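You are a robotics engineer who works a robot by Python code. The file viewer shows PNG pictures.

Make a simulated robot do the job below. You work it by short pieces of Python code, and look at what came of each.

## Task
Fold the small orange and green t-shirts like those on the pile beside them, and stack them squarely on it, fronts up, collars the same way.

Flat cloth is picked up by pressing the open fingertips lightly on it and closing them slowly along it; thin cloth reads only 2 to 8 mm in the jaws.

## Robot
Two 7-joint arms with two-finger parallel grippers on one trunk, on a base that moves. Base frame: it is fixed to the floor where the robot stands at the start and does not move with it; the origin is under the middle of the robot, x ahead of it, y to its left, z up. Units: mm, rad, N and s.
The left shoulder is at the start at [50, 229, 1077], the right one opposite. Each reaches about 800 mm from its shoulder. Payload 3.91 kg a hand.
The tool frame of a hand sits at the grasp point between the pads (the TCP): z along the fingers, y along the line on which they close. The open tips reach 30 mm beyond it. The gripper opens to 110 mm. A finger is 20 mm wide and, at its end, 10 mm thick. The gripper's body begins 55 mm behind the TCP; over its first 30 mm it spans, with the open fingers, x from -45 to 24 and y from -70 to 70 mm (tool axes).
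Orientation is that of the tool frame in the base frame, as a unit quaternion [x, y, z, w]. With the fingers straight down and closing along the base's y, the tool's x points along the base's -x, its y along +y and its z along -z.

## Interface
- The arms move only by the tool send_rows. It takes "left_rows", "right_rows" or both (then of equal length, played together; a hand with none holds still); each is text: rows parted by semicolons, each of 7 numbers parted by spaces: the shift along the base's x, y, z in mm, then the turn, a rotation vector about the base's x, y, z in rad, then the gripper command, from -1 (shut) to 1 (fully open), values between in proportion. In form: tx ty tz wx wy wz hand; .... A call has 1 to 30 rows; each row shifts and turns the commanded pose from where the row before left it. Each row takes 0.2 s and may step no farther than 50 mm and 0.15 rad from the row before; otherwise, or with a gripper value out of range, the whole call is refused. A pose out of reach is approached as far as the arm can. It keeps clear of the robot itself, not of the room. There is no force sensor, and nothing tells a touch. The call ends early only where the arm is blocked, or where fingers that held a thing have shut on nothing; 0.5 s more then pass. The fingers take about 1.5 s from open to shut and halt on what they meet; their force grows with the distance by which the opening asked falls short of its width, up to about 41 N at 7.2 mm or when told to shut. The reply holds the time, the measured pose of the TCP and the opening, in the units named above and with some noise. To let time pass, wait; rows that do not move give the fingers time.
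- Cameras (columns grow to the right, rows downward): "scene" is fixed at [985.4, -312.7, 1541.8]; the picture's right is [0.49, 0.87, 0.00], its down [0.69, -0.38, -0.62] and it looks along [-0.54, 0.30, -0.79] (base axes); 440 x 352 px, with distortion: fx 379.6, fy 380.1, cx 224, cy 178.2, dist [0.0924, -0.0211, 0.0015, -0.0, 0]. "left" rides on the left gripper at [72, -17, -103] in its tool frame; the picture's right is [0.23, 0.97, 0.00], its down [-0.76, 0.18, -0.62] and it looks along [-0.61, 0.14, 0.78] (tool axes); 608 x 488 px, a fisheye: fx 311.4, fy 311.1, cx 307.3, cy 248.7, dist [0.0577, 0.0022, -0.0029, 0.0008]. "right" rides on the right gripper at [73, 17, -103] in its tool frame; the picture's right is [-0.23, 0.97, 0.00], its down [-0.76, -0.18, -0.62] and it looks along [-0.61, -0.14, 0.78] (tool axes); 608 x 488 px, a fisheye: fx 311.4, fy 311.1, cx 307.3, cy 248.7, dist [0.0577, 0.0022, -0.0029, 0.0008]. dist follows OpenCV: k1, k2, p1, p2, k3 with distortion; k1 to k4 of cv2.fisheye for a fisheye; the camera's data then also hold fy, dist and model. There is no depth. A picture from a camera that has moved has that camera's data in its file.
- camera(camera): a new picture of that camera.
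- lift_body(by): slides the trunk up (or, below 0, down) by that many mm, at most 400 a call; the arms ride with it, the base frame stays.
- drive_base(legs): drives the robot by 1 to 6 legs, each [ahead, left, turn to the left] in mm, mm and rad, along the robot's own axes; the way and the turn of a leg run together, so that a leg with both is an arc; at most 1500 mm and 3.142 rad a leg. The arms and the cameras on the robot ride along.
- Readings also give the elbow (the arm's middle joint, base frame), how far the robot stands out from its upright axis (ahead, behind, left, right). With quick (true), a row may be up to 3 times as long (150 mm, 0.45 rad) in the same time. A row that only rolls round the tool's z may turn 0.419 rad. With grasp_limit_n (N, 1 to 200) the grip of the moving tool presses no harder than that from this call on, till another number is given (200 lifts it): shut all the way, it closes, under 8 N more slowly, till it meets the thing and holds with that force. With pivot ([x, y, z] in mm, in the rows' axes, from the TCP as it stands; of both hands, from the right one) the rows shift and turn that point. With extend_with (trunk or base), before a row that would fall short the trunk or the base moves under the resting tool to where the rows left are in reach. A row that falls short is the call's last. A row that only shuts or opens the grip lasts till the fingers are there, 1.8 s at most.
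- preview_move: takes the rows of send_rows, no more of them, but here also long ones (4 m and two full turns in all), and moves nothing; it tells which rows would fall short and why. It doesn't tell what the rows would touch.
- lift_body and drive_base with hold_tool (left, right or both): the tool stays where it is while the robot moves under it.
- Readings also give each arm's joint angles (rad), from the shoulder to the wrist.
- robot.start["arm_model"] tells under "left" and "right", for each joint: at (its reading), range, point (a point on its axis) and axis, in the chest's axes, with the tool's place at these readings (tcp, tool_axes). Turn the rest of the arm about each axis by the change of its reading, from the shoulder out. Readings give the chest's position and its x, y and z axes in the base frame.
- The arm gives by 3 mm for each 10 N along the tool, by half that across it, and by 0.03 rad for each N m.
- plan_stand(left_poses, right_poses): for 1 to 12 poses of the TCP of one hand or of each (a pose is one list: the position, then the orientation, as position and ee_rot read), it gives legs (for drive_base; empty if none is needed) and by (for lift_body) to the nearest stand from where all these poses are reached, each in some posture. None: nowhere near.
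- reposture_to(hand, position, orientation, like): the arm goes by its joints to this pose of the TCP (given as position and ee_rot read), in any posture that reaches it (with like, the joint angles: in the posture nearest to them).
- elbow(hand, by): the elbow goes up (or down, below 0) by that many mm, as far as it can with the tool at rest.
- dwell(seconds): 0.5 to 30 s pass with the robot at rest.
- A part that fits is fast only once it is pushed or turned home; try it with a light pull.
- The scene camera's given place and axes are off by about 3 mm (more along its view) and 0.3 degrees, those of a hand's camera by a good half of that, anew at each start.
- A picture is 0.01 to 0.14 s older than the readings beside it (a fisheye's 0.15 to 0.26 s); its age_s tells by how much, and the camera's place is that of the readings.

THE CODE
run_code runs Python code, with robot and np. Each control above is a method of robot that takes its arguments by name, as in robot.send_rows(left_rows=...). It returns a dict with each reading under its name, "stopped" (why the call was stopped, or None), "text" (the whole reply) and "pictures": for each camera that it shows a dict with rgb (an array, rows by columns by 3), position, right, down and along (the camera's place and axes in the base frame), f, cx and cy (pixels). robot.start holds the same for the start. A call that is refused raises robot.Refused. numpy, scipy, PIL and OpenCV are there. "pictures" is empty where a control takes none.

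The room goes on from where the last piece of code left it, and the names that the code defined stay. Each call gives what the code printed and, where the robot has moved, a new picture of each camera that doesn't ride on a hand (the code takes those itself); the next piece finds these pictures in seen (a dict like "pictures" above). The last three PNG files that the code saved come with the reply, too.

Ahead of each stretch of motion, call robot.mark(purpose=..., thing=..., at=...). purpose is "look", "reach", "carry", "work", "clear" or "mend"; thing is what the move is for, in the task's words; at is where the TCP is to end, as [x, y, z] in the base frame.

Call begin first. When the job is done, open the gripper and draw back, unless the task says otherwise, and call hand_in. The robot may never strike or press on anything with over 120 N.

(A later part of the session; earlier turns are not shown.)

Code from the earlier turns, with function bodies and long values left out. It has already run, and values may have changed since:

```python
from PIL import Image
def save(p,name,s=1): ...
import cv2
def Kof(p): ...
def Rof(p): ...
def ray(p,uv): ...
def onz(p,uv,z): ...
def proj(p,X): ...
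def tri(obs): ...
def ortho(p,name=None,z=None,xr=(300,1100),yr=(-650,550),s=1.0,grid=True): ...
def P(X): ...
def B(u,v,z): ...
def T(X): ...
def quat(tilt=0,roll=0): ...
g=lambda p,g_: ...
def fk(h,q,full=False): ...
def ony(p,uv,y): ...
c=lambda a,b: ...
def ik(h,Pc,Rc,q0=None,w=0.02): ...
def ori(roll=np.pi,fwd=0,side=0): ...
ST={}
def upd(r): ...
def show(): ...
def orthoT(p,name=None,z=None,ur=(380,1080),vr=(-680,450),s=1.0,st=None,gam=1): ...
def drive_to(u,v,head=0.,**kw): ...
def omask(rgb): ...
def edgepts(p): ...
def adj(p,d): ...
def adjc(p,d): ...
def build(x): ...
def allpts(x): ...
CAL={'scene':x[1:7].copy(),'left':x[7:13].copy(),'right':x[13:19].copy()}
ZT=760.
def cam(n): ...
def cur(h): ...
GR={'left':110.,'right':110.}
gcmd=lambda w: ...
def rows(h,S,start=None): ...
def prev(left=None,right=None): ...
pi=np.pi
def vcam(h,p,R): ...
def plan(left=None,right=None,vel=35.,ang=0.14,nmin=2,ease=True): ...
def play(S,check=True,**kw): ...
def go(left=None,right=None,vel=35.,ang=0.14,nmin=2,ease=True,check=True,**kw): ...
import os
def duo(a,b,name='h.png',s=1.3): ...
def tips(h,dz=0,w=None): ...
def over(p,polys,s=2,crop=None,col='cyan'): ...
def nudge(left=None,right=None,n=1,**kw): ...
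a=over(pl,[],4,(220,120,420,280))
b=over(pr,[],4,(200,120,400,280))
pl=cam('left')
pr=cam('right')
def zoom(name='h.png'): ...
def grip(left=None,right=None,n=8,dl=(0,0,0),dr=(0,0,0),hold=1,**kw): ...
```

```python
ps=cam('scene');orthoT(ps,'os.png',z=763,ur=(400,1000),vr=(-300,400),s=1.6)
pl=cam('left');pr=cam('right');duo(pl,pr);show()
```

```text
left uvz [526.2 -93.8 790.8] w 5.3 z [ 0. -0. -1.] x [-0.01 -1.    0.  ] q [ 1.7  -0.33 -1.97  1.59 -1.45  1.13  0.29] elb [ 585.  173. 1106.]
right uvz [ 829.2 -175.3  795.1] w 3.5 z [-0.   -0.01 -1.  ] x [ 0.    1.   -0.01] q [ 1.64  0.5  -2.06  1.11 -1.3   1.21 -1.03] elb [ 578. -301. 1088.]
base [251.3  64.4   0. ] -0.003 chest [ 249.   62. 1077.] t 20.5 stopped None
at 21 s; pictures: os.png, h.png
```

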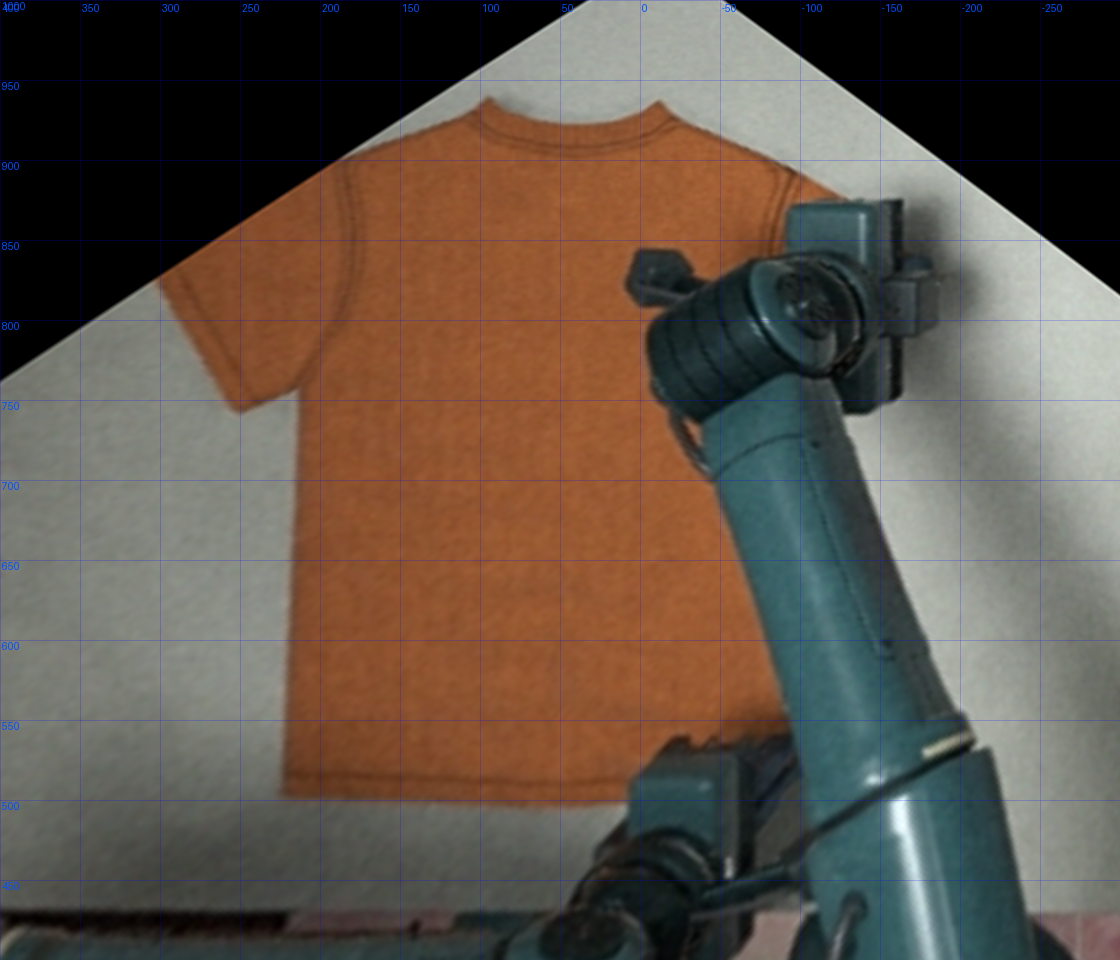

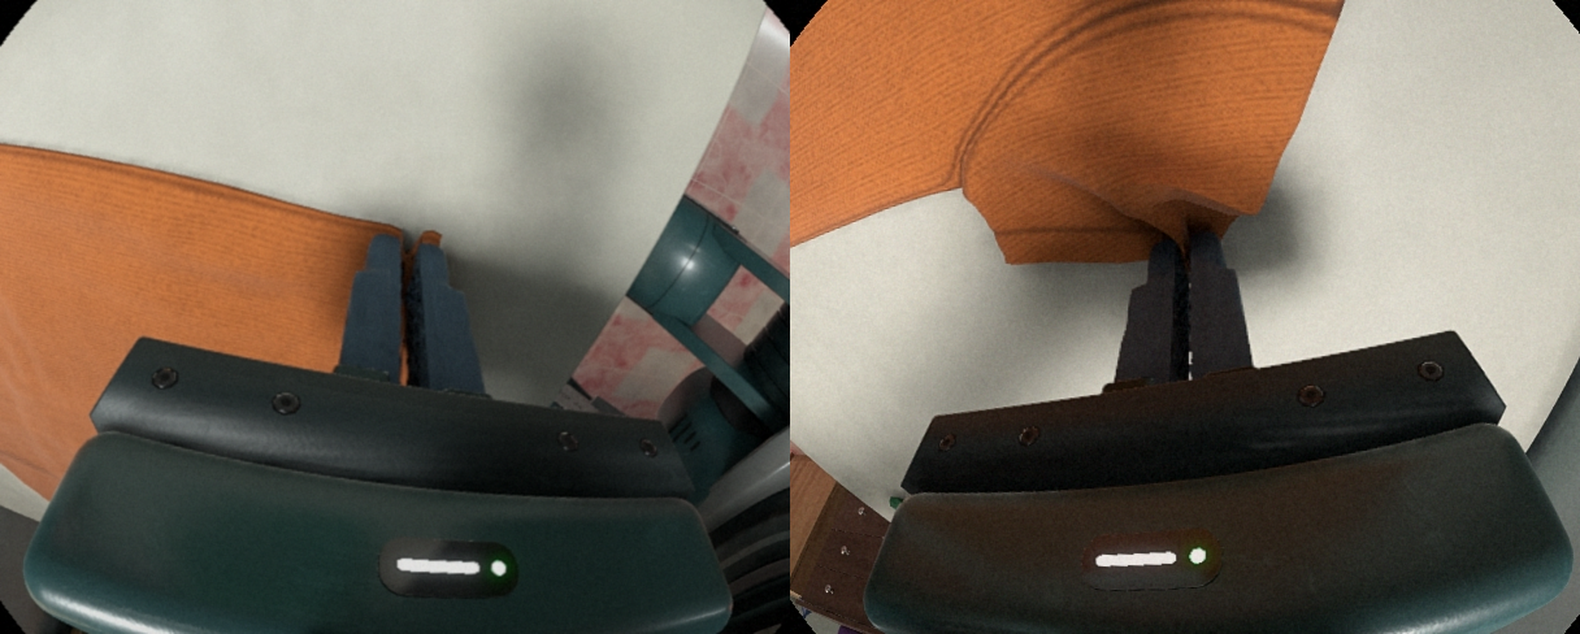

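```python
def tp(u,v,h,R,w=0,z0=None):
    "waypoint from the fingertips' place, h above the table"
    z=(ZT if z0 is None else z0)+h
    return (np.array([u,v,z])-30*T(R.apply([0,0,1])),R,w)
ZT=761.
L1=[tp(531,-80,30,ori(pi/2,0,-.15)),tp(534,-45,50,ori(pi/2,0,-.45))]
R1=[tp(822,-145,70,ori(-pi/2,.1,-.05)),tp(818,-60,112,ori(-pi/2,.25,-.25))]
L2=[tp(535,-10,38,ori(pi/2,0,-.8)),tp(535,10,18,ori(pi/2,0,-1.0))]
R2=[tp(818,25,80,ori(-pi/2,.4,-.45)),tp(818,70,22,ori(-pi/2,.5,-.6))]
print(prev(L1+L2,R1+R2))
robot.mark(purpose='work',thing='orange t-shirt, fold the right side in',at=list(B(*R2[-1][0])))
r=go(L1,R1,vel=20);show()
def look(z=None,ur=(400,1000),vr=(-300,400),s=1.5,hands=True):
    global ps,pl,pr
    ps=cam('scene');orthoT(ps,'os.png',z=z or ZT+3,ur=ur,vr=vr,s=s)
    if hands: pl=cam('left');pr=cam('right');duo(pl,pr)
look()
```

```text
every row is in reach
left uvz [533.8 -31.4 835. ] w 5.0 z [-0.01 -0.44 -0.9 ] x [ 0.   -0.9   0.44] q [ 1.74  0.15 -1.96  2.08 -1.8   0.75  0.45] elb [ 606.  319. 1123.]
right uvz [810.9 -53.2 898.6] w 3.4 z [ 0.25 -0.24 -0.94] x [ 0.03  0.97 -0.24] q [ 1.92  0.26 -2.11  1.4  -1.49  1.3  -0.49] elb [ 588. -231. 1173.]
base [251.3  64.4   0. ] -0.003 chest [ 249.   62. 1077.] t 23.1 stopped None
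at 23 s; pictures: scene, os.png, h.png
```

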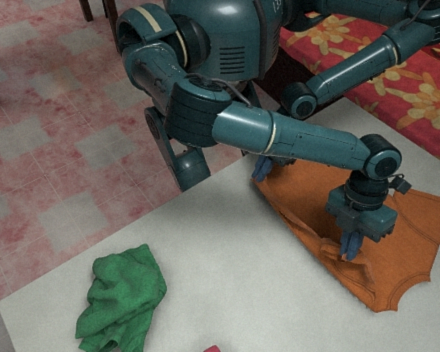

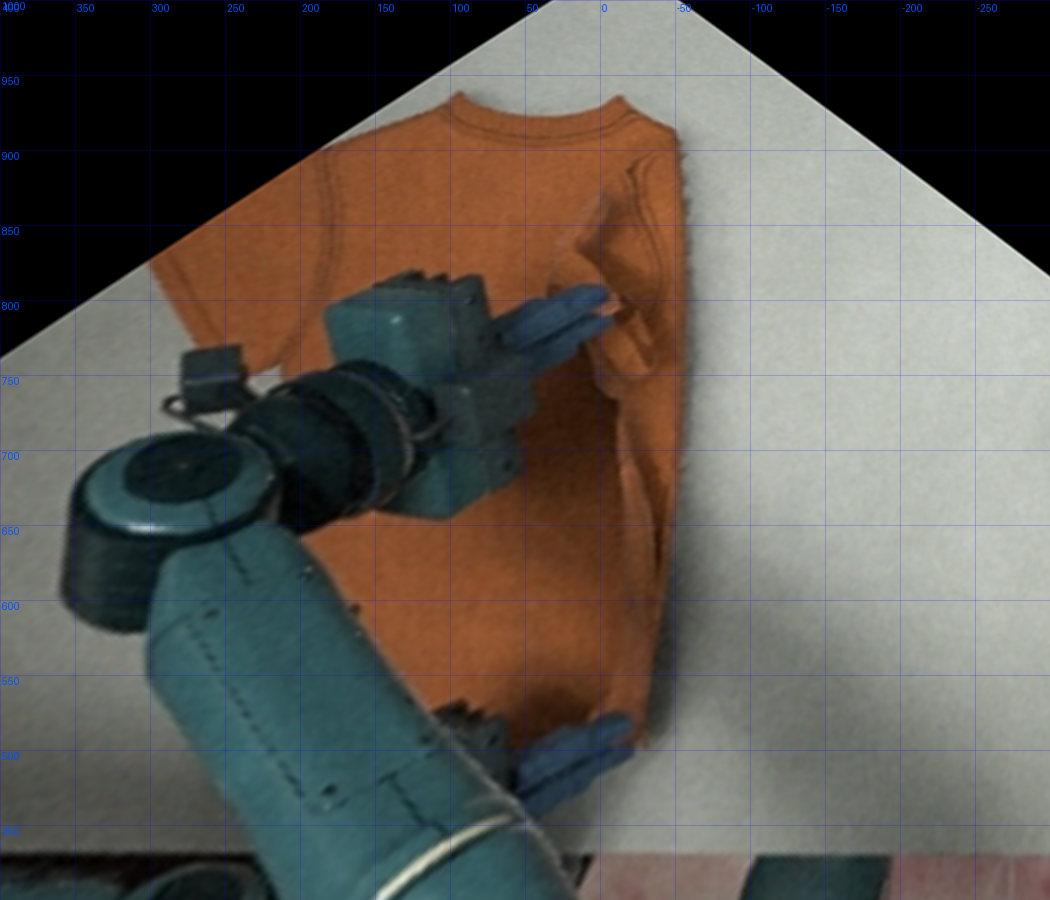

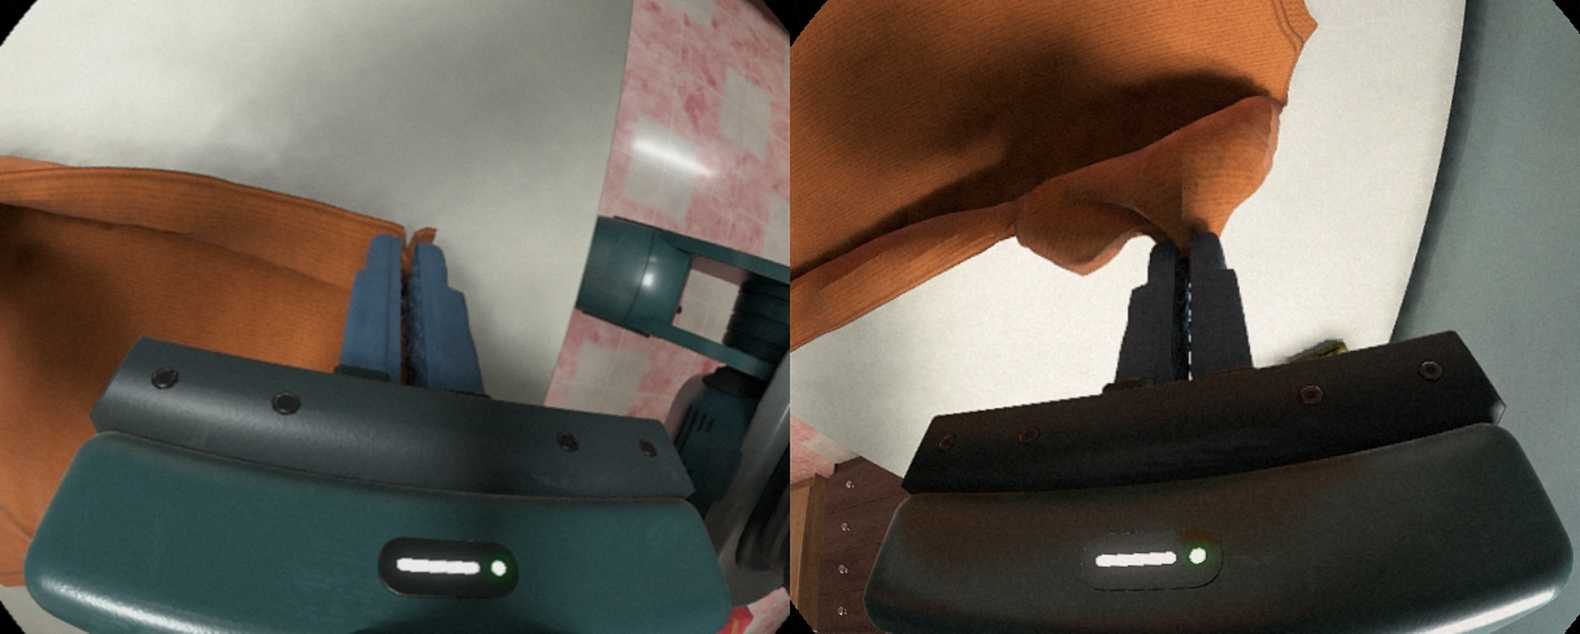

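```python
r=go(L2,R2,vel=20);show();look()
```

```text
left uvz [535.9  35.  795.8] w 5.0 z [-0.   -0.84 -0.55] x [ 0.   -0.55  0.84] q [ 1.35  0.68 -2.04  2.21 -2.44  0.23  0.39] elb [ 544.  472. 1014.]
right uvz [803.9  86.  803.9] w 3.4 z [ 0.45 -0.54 -0.71] x [ 0.14  0.83 -0.54] q [ 1.55 -0.32 -2.13  0.9  -1.91  1.55 -0.26] elb [ 588.  -53. 1060.]
base [251.3  64.4   0. ] -0.003 chest [ 249.   62. 1077.] t 26.6 stopped None
at 27 s; pictures: scene, os.png, h.png
```

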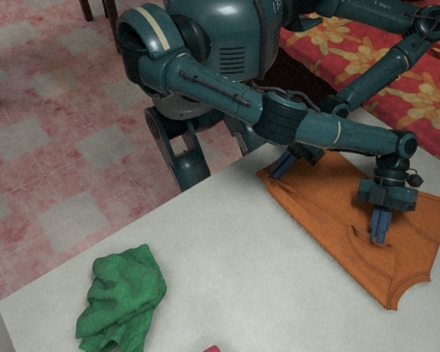

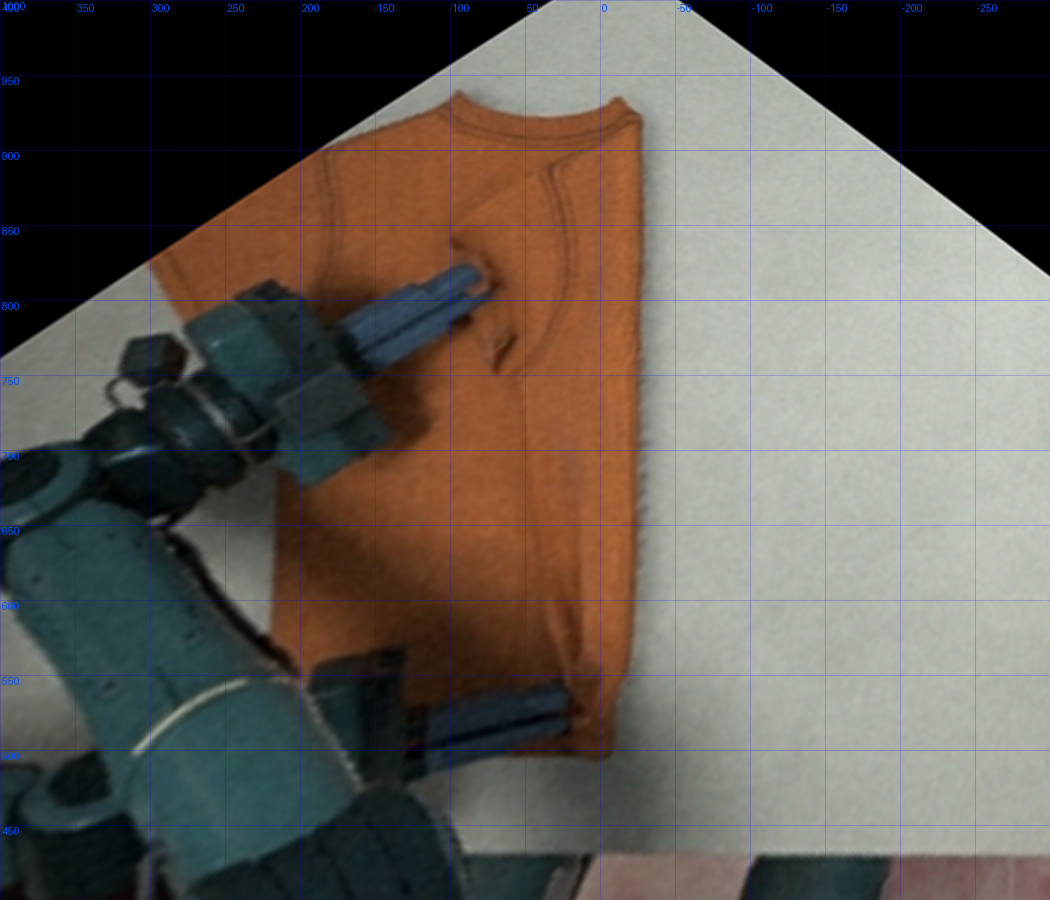

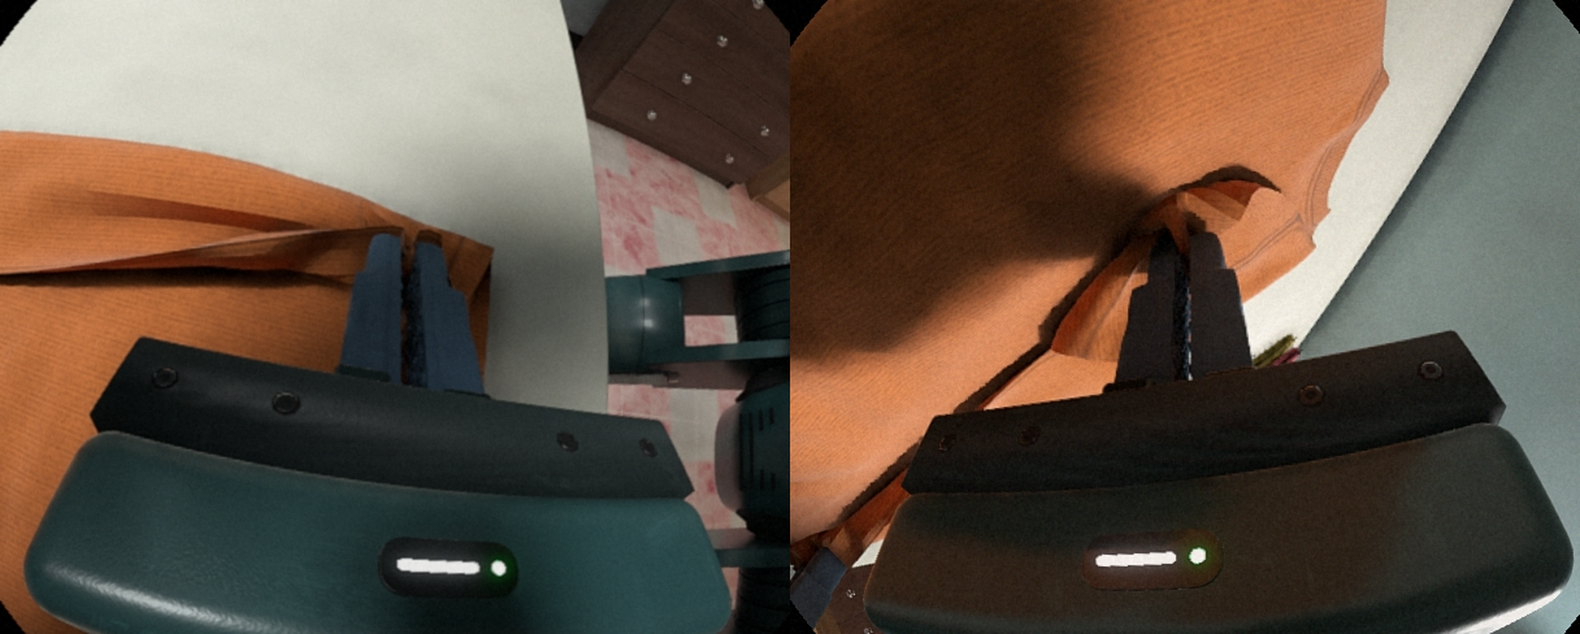

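```python
L=[tp(535,-15,40,ori(pi/2,0,-.85)),tp(535,-52,48,ori(pi/2,0,-.7)),tp(535,-48,32,ori(pi/2,0,-.9)),tp(535,-28,18,ori(pi/2,0,-1.1))]
R=[tp(818,20,82,ori(-pi/2,.4,-.5)),tp(818,-62,108,ori(-pi/2,.25,-.4)),tp(818,-25,78,ori(-pi/2,.3,-.6)),tp(818,28,25,ori(-pi/2,.4,-.8))]
print(prev(L,R))
robot.mark(purpose='mend',thing='orange t-shirt, right crease',at=list(B(*R[-1][0])))
r=go(L,R,vel=20);show();look()
```

```text
every row is in reach
left uvz [534.6  -1.7 792.2] w 4.7 z [ 0.   -0.89 -0.45] x [-0.01 -0.45  0.89] q [ 1.16  0.62 -1.89  2.13 -2.5   0.21  0.36] elb [540. 455. 967.]
right uvz [808.2  48.6 805.1] w 3.4 z [ 0.34 -0.7  -0.63] x [ 0.15  0.7  -0.7 ] q [ 1.48 -0.35 -2.15  0.72 -1.92  1.69 -0.43] elb [ 582.  -45. 1041.]
base [251.3  64.4   0. ] -0.003 chest [ 249.   62. 1077.] t 30.7 stopped None
at 31 s; pictures: scene, os.png, h.png
```

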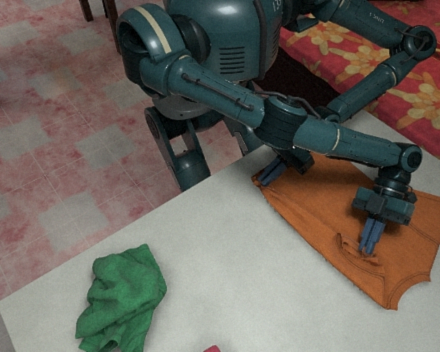

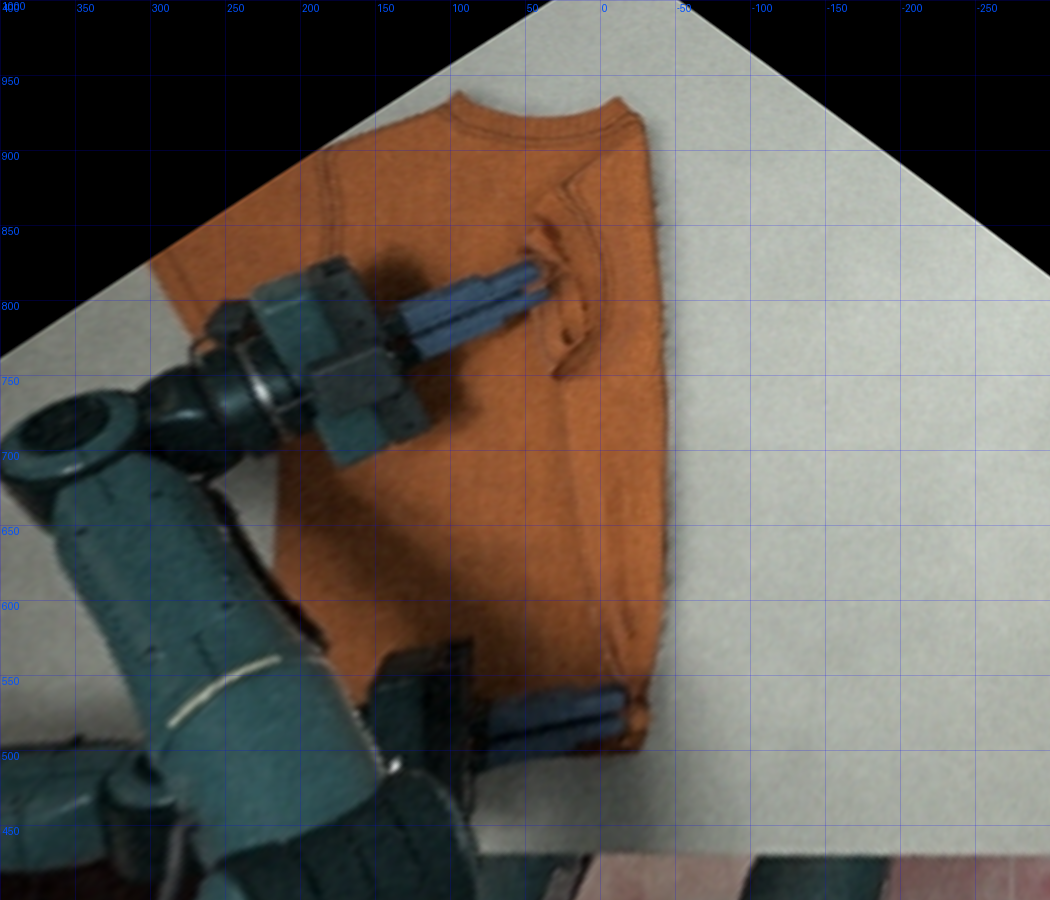

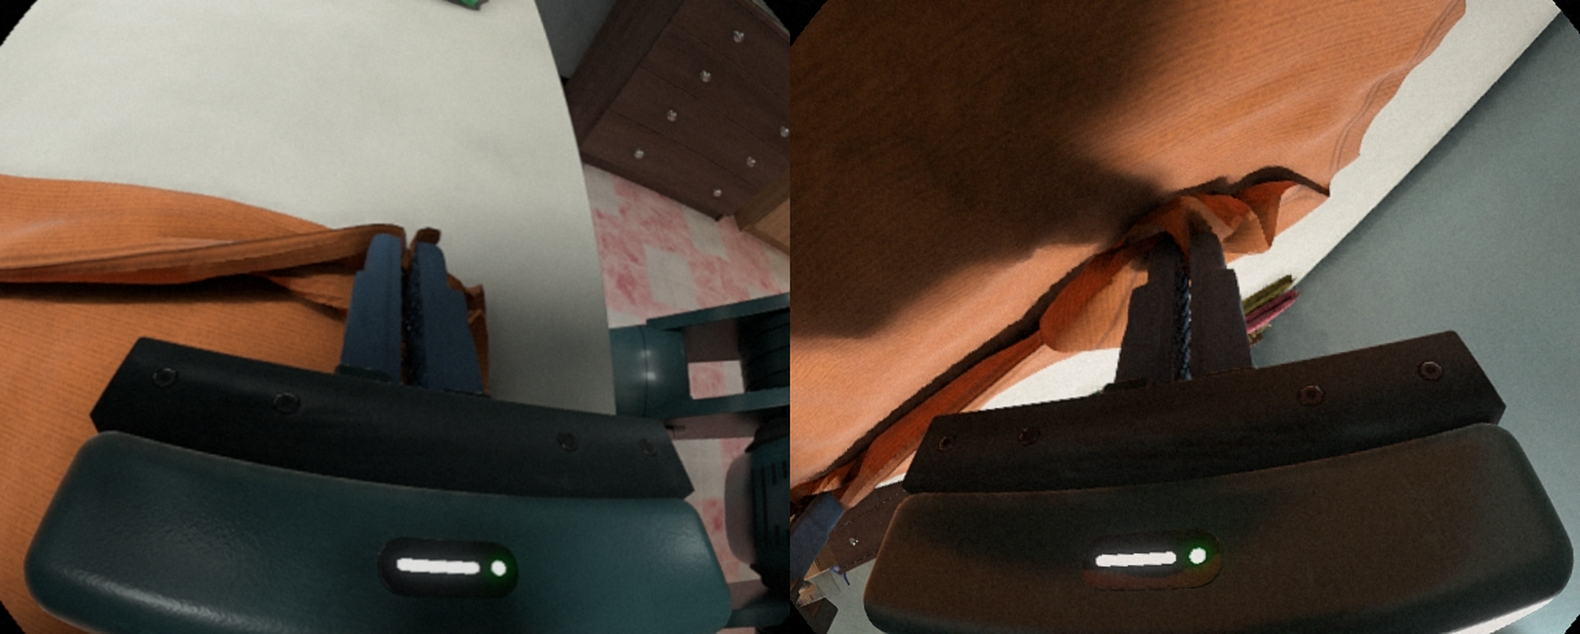

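```python
Rl=ori(pi/2,0,-1.15)
L=[tp(530,-14,34,Rl,0),tp(528,-8,36,Rl,22),tp(526,15,42,Rl,40),tp(530,70,70,ori(pi/2,0,-.9),40)]
R=[tp(820,20,38,ori(-pi/2,.4,-.8)),tp(822,10,48,ori(-pi/2,.4,-.78)),tp(835,-20,72,ori(-pi/2,.4,-.7)),tp(850,-35,80,ori(-pi/2,.4,-.65))]
robot.mark(purpose='work',thing='orange t-shirt, lay the right flap',at=list(B(*R[-1][0])))
r=go(L,R,vel=[10,4,12,25]);show();look()
```

```text
left uvz [530.1  94.  850. ] w 40.4 z [-0.   -0.78 -0.62] x [ 0.01 -0.62  0.78] q [ 1.81  0.8  -2.31  2.4  -2.09  0.18  0.23] elb [ 523.  503. 1118.]
right uvz [838.7 -16.9 861.5] w 3.4 z [ 0.36 -0.59 -0.72] x [ 0.12  0.8  -0.59] q [ 1.66 -0.04 -2.04  1.07 -1.91  1.62 -0.44] elb [ 608. -137. 1097.]
base [251.3  64.4   0. ] -0.003 chest [ 249.   62. 1077.] t 33.8 stopped None
at 34 s; pictures: scene, os.png, h.png
```

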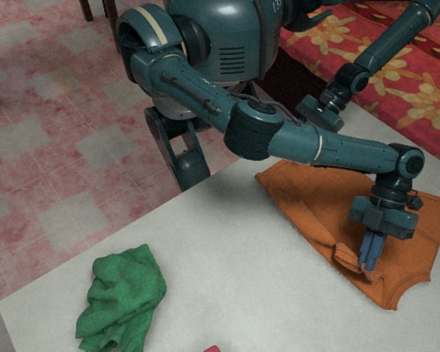

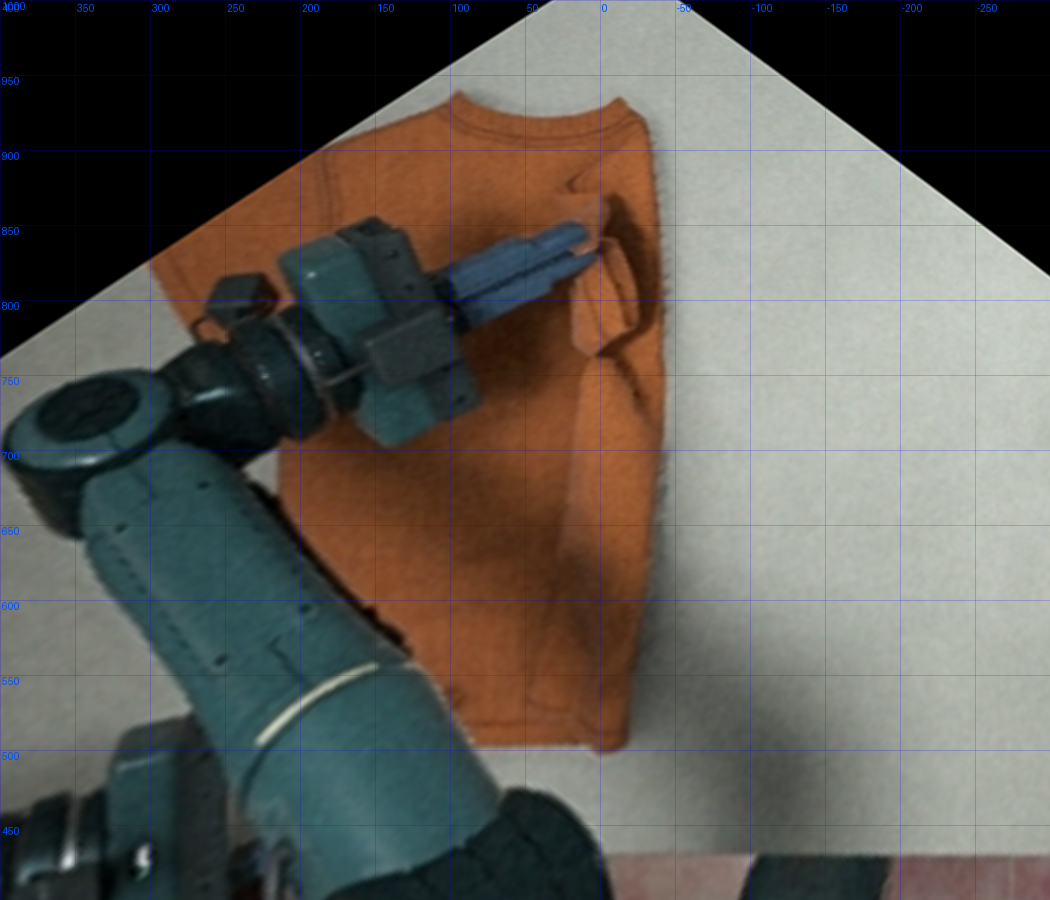

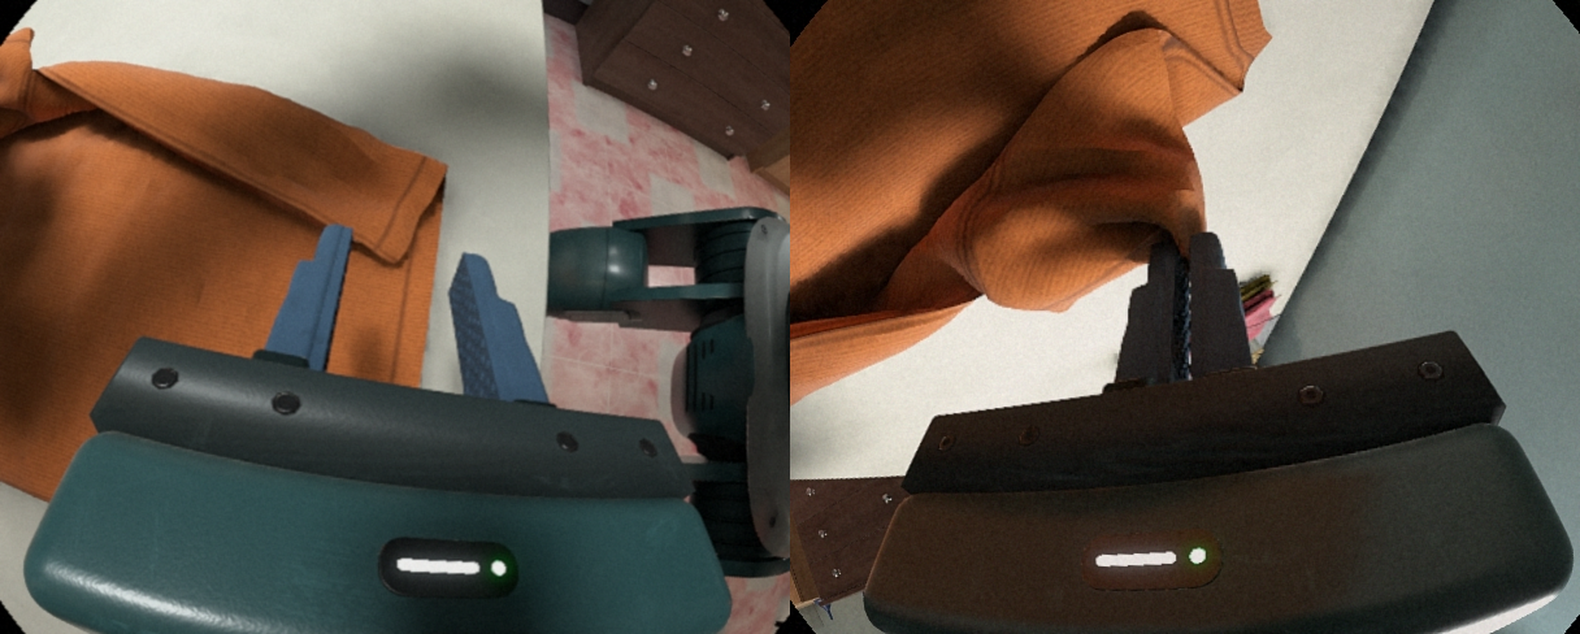

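```python
Rr=ori(-pi/2,.4,-.8)
R=[tp(834,30,52,Rr,0),tp(833,40,50,Rr,22),tp(832,58,54,Rr,40),tp(815,75,85,ori(-pi/2,.4,-.6),40)]
L=[tp(560,150,100,ori(pi/2,0,-.7),40),tp(590,185,110,ori(pi/2,0,-.55),40),tp(625,220,120,ori(pi/2,0,-.4),40),tp(670,260,130,ori(pi/2,0,-.2),40)]
r=go(L,R,vel=[18,14,18,25]);show();look()
```

```text
NOT MOVED 0 right hand would fall short: row 11, 12 (row 11: joint 2 at its end (1 is at the shoulder); short by 5.0 mm and 0.0 rad; another posture of the arm reaches the last pose; with extend_with the robot looks for a place from which the rows are in reach)
left uvz [530.1  94.  850. ] w 40.4 z [-0.   -0.78 -0.62] x [ 0.01 -0.62  0.78] q [ 1.81  0.8  -2.31  2.4  -2.09  0.18  0.23] elb [ 523.  503. 1118.]
right uvz [838.7 -16.9 861.5] w 3.4 z [ 0.36 -0.59 -0.72] x [ 0.12  0.8  -0.59] q [ 1.66 -0.04 -2.04  1.07 -1.91  1.62 -0.44] elb [ 608. -137. 1097.]
base [251.3  64.4   0. ] -0.003 chest [ 249.   62. 1077.] t 33.8 stopped None
at 34 s; pictures: scene, os.png, h.png
```

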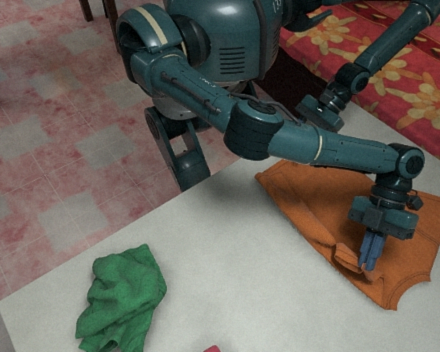

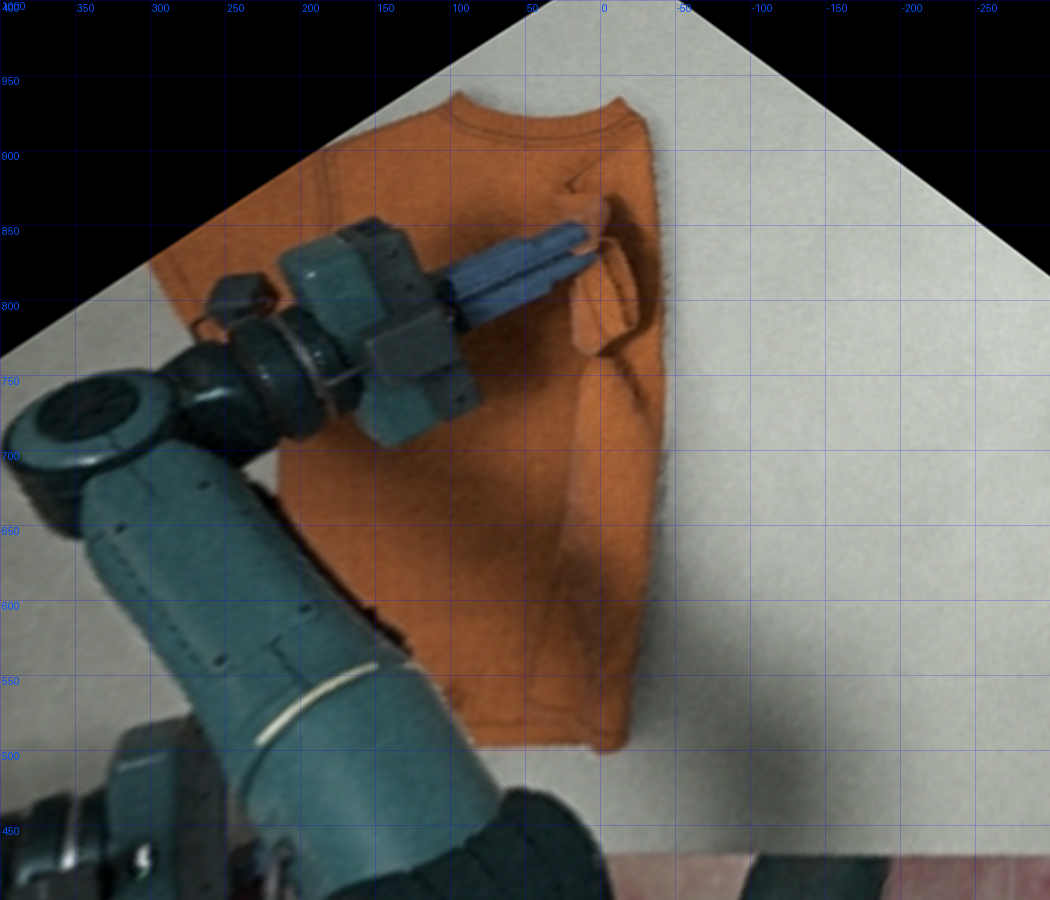

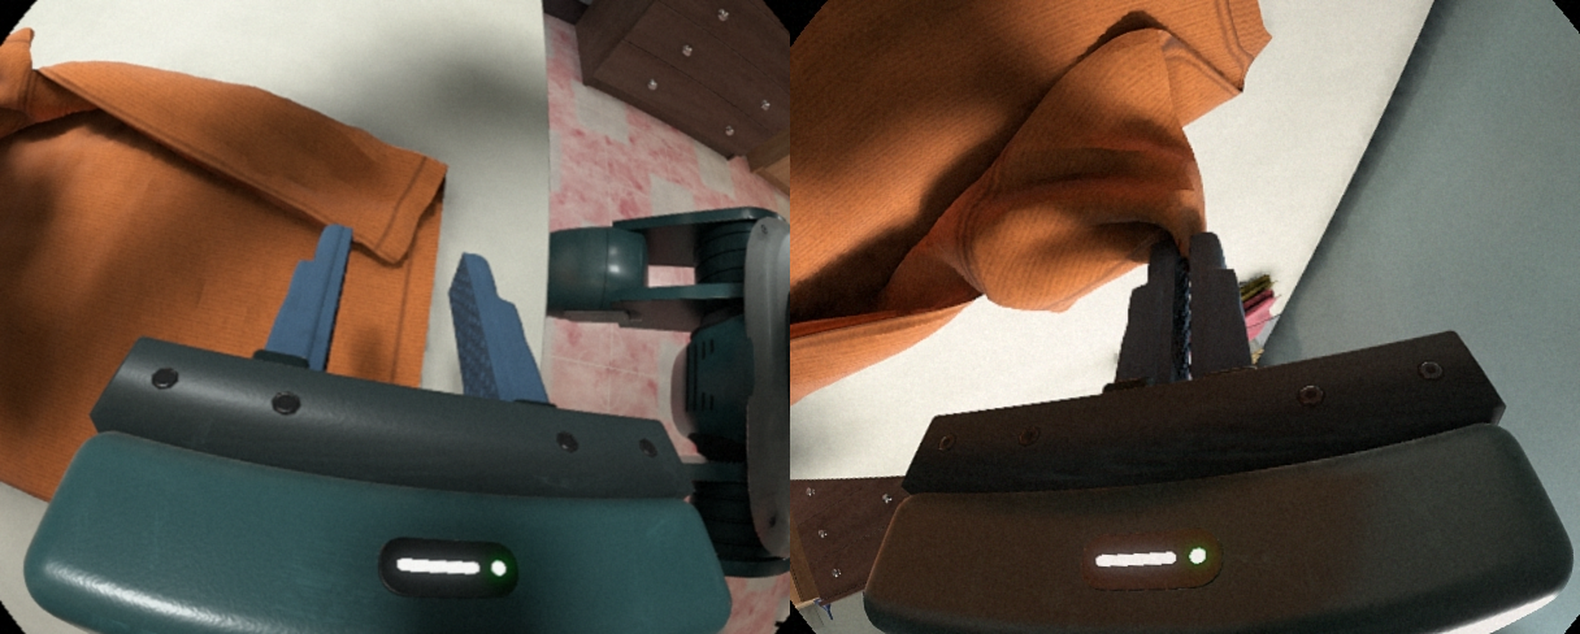

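```python
Rr=ori(-pi/2,.42,-.66)
R=[tp(834,30,52,Rr,0),tp(833,40,50,Rr,22),tp(832,58,54,Rr,40),tp(790,75,90,ori(-pi/2-.2,.35,-.4),40)]
L=[tp(580,160,100,ori(1.3,0,-.6),40),tp(615,195,110,ori(1.15,0,-.45),40),tp(650,230,115,ori(1.0,0,-.3),40),tp(710,270,115,ori(.7,0,-.1),38)]
r=go(L,R,vel=[25,25,25,35]);show();look()
```

```text
left uvz [710.5 272.8 905.7] w 37.4 z [-0.01 -0.1  -1.  ] x [-0.76 -0.64  0.07] q [ 2.03  0.8  -2.12  1.79 -1.23  1.24 -1.59] elb [ 509.  501. 1168.]
right uvz [780.   87.1 877.5] w 39.9 z [ 0.33 -0.38 -0.86] x [ 0.25  0.92 -0.3 ] q [ 1.67 -0.12 -1.84  1.17 -1.82  1.63 -0.09] elb [ 604. -113. 1102.]
base [251.3  64.4   0. ] -0.003 chest [ 249.   62. 1076.] t 37.0 stopped None
at 37 s; pictures: scene, os.png, h.png
```

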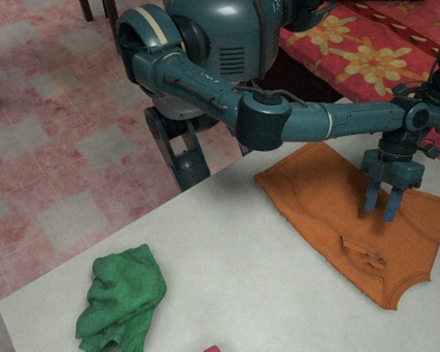

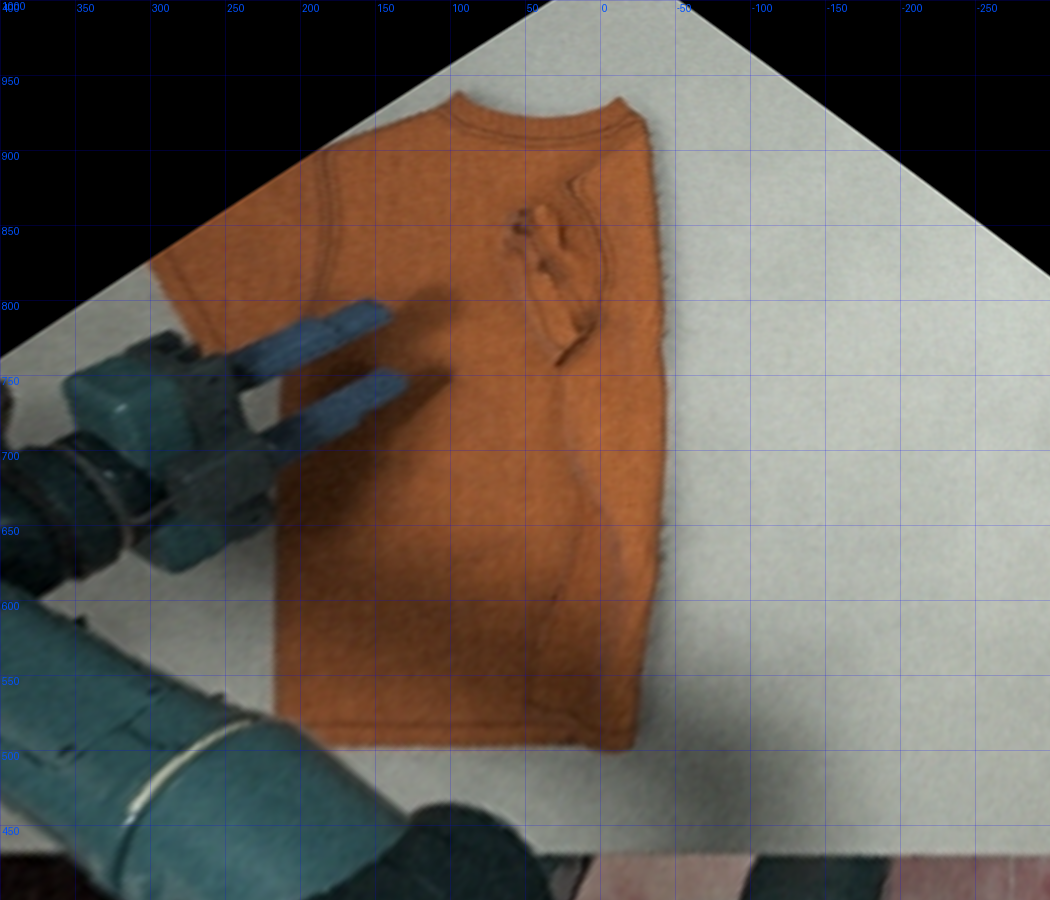

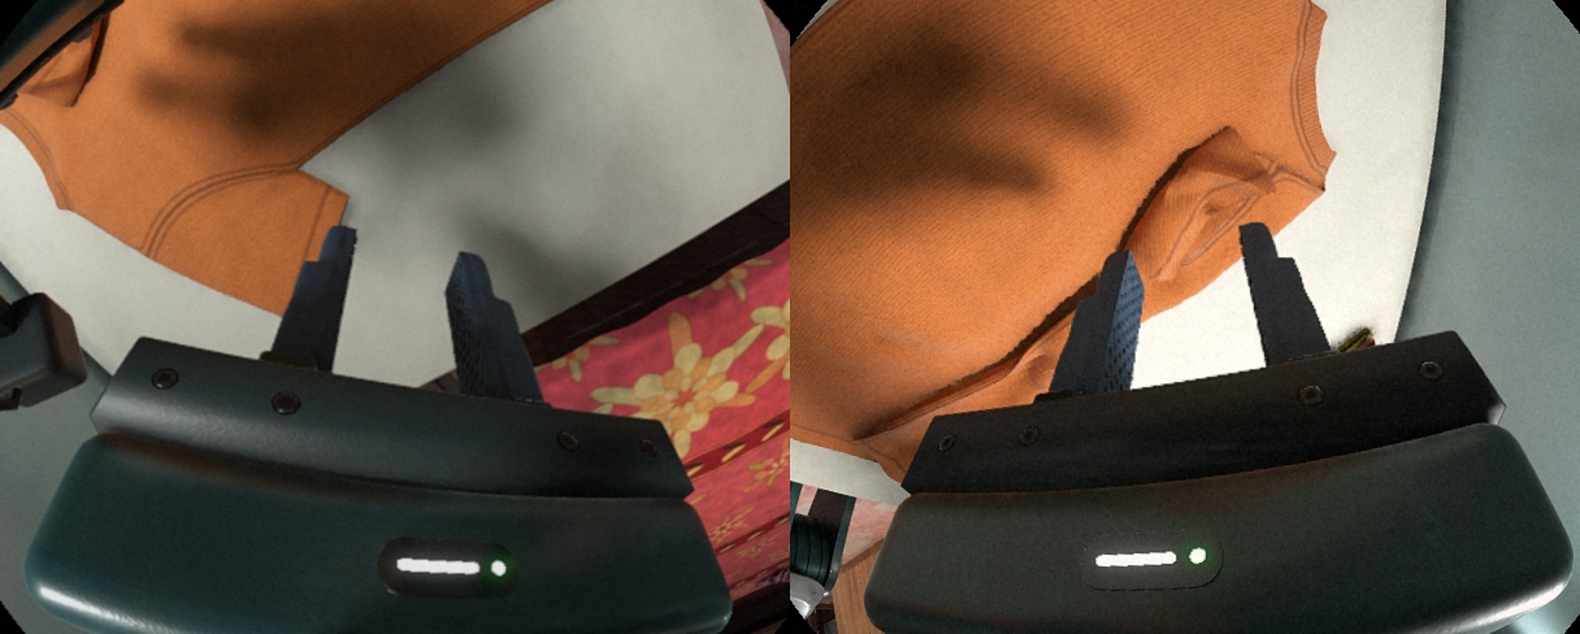

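```python
def enh(im,k=2.2):
    f=im.astype(np.float32);m=cv2.GaussianBlur(f,(0,0),25);return np.clip(m*1.1+(f-m)*k,0,255).astype(np.uint8)
a=orthoT(pr,'a.png',z=772,ur=(700,950),vr=(-70,110),s=3.5);b=orthoT(ps,'b.png',z=772,ur=(700,950),vr=(-70,110),s=3.5)
Image.fromarray(np.hstack([enh(np.array(Image.open('a.png'))),enh(np.array(Image.open('b.png')))])).save('v.png');os.remove('a.png');os.remove('b.png')
Image.fromarray(enh(over(pr,[],5,(220,70,430,270)))).save('h.png')
```

```text
at 37 s; pictures: v.png, h.png
```

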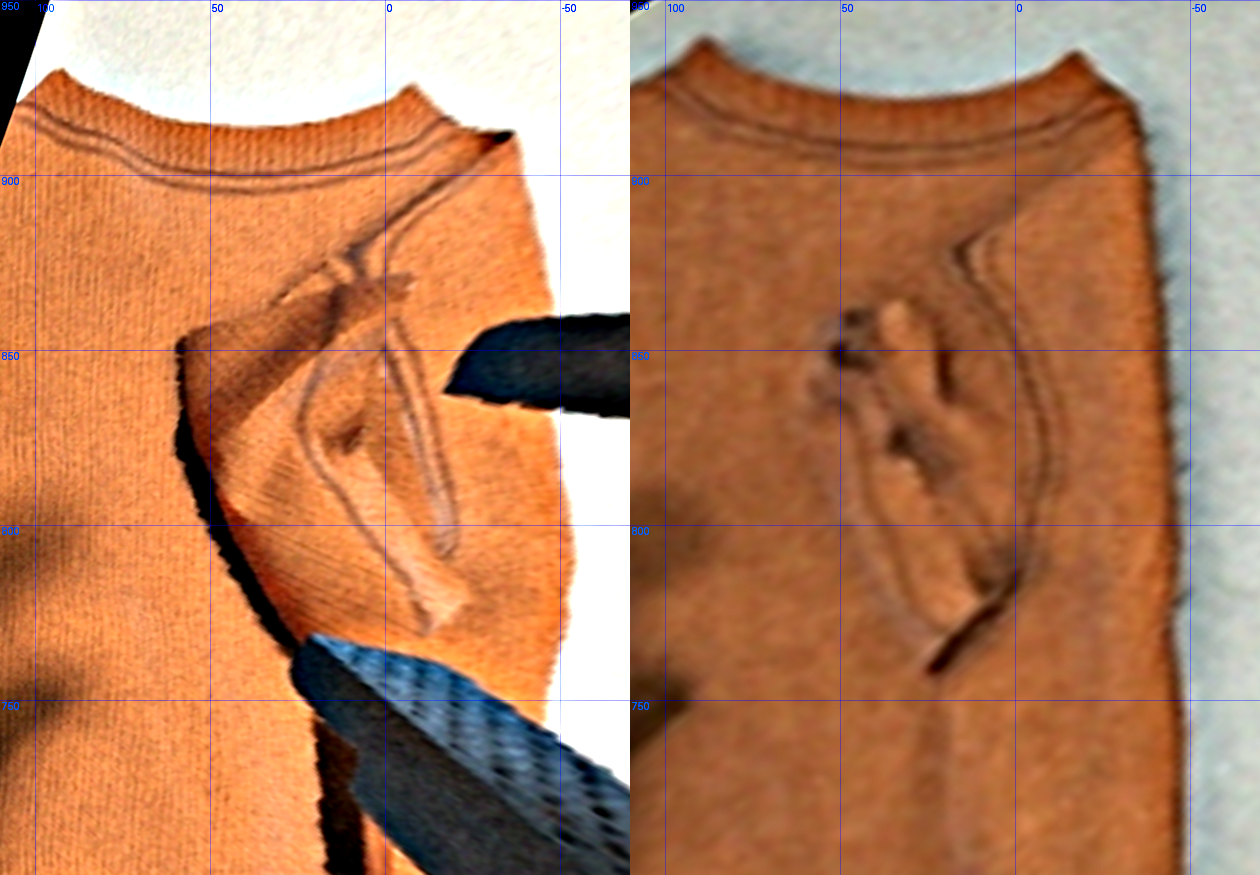

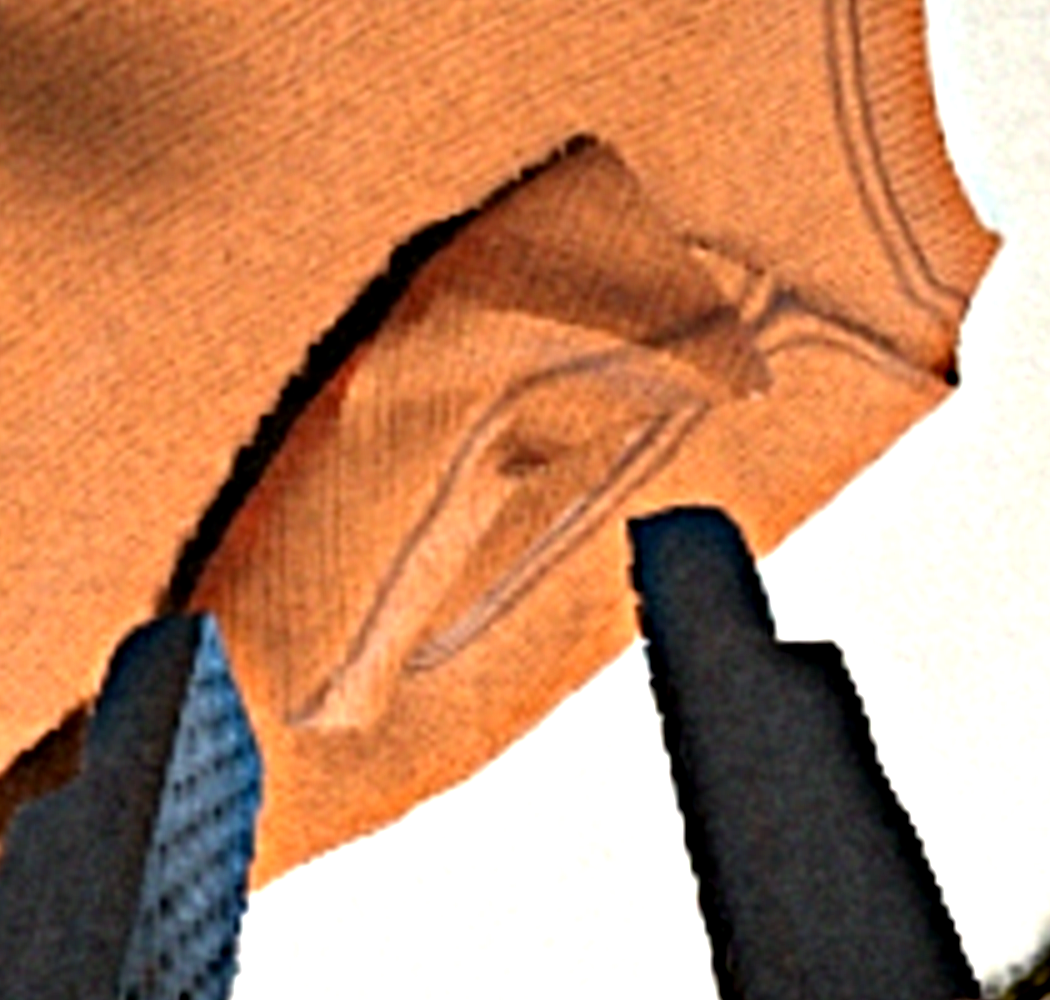

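```python
Rr=ori(-pi/2,.25,-.2)
R=[tp(822,5,62,Rr,20),tp(830,-16,30,Rr,12),tp(826,0,17,Rr,12),tp(800,85,16,ori(-pi/2,.28,-.15),12),tp(770,100,45,ori(-pi/2-.2,.25,-.1),16)]
L=[tp(760,310,112,ori(.4,0,0),36),tp(775,320,110,ori(.3,0,0),36),tp(782,324,108,ori(.25,0,0),36),tp(800,330,100,ori(.05,0,0),36),tp(810,325,95,ori(0,0,0),36)]
robot.mark(purpose='work',thing='orange t-shirt, stroke the right sleeve flat',at=list(B(*R[-2][0])))
r=go(L,R,vel=[30,20,15,16,25]);show();look()
```

```text
left uvz [809.5 324.6 885.9] w 37.4 z [-0.   -0.01 -1.  ] x [-1.  0.  0.] q [ 1.85  0.65 -2.06  1.29 -1.26  1.34 -2.59] elb [ 550.  464. 1139.]
right uvz [762.3 102.3 834.7] w 15.3 z [ 0.25 -0.1  -0.96] x [ 0.2   0.98 -0.05] q [ 1.56  0.03 -1.75  1.3  -1.8   1.42 -0.06] elb [ 609. -156. 1070.]
base [251.3  64.4   0. ] -0.003 chest [ 249.   62. 1077.] t 40.4 stopped None
at 41 s; pictures: scene, os.png, h.png
```

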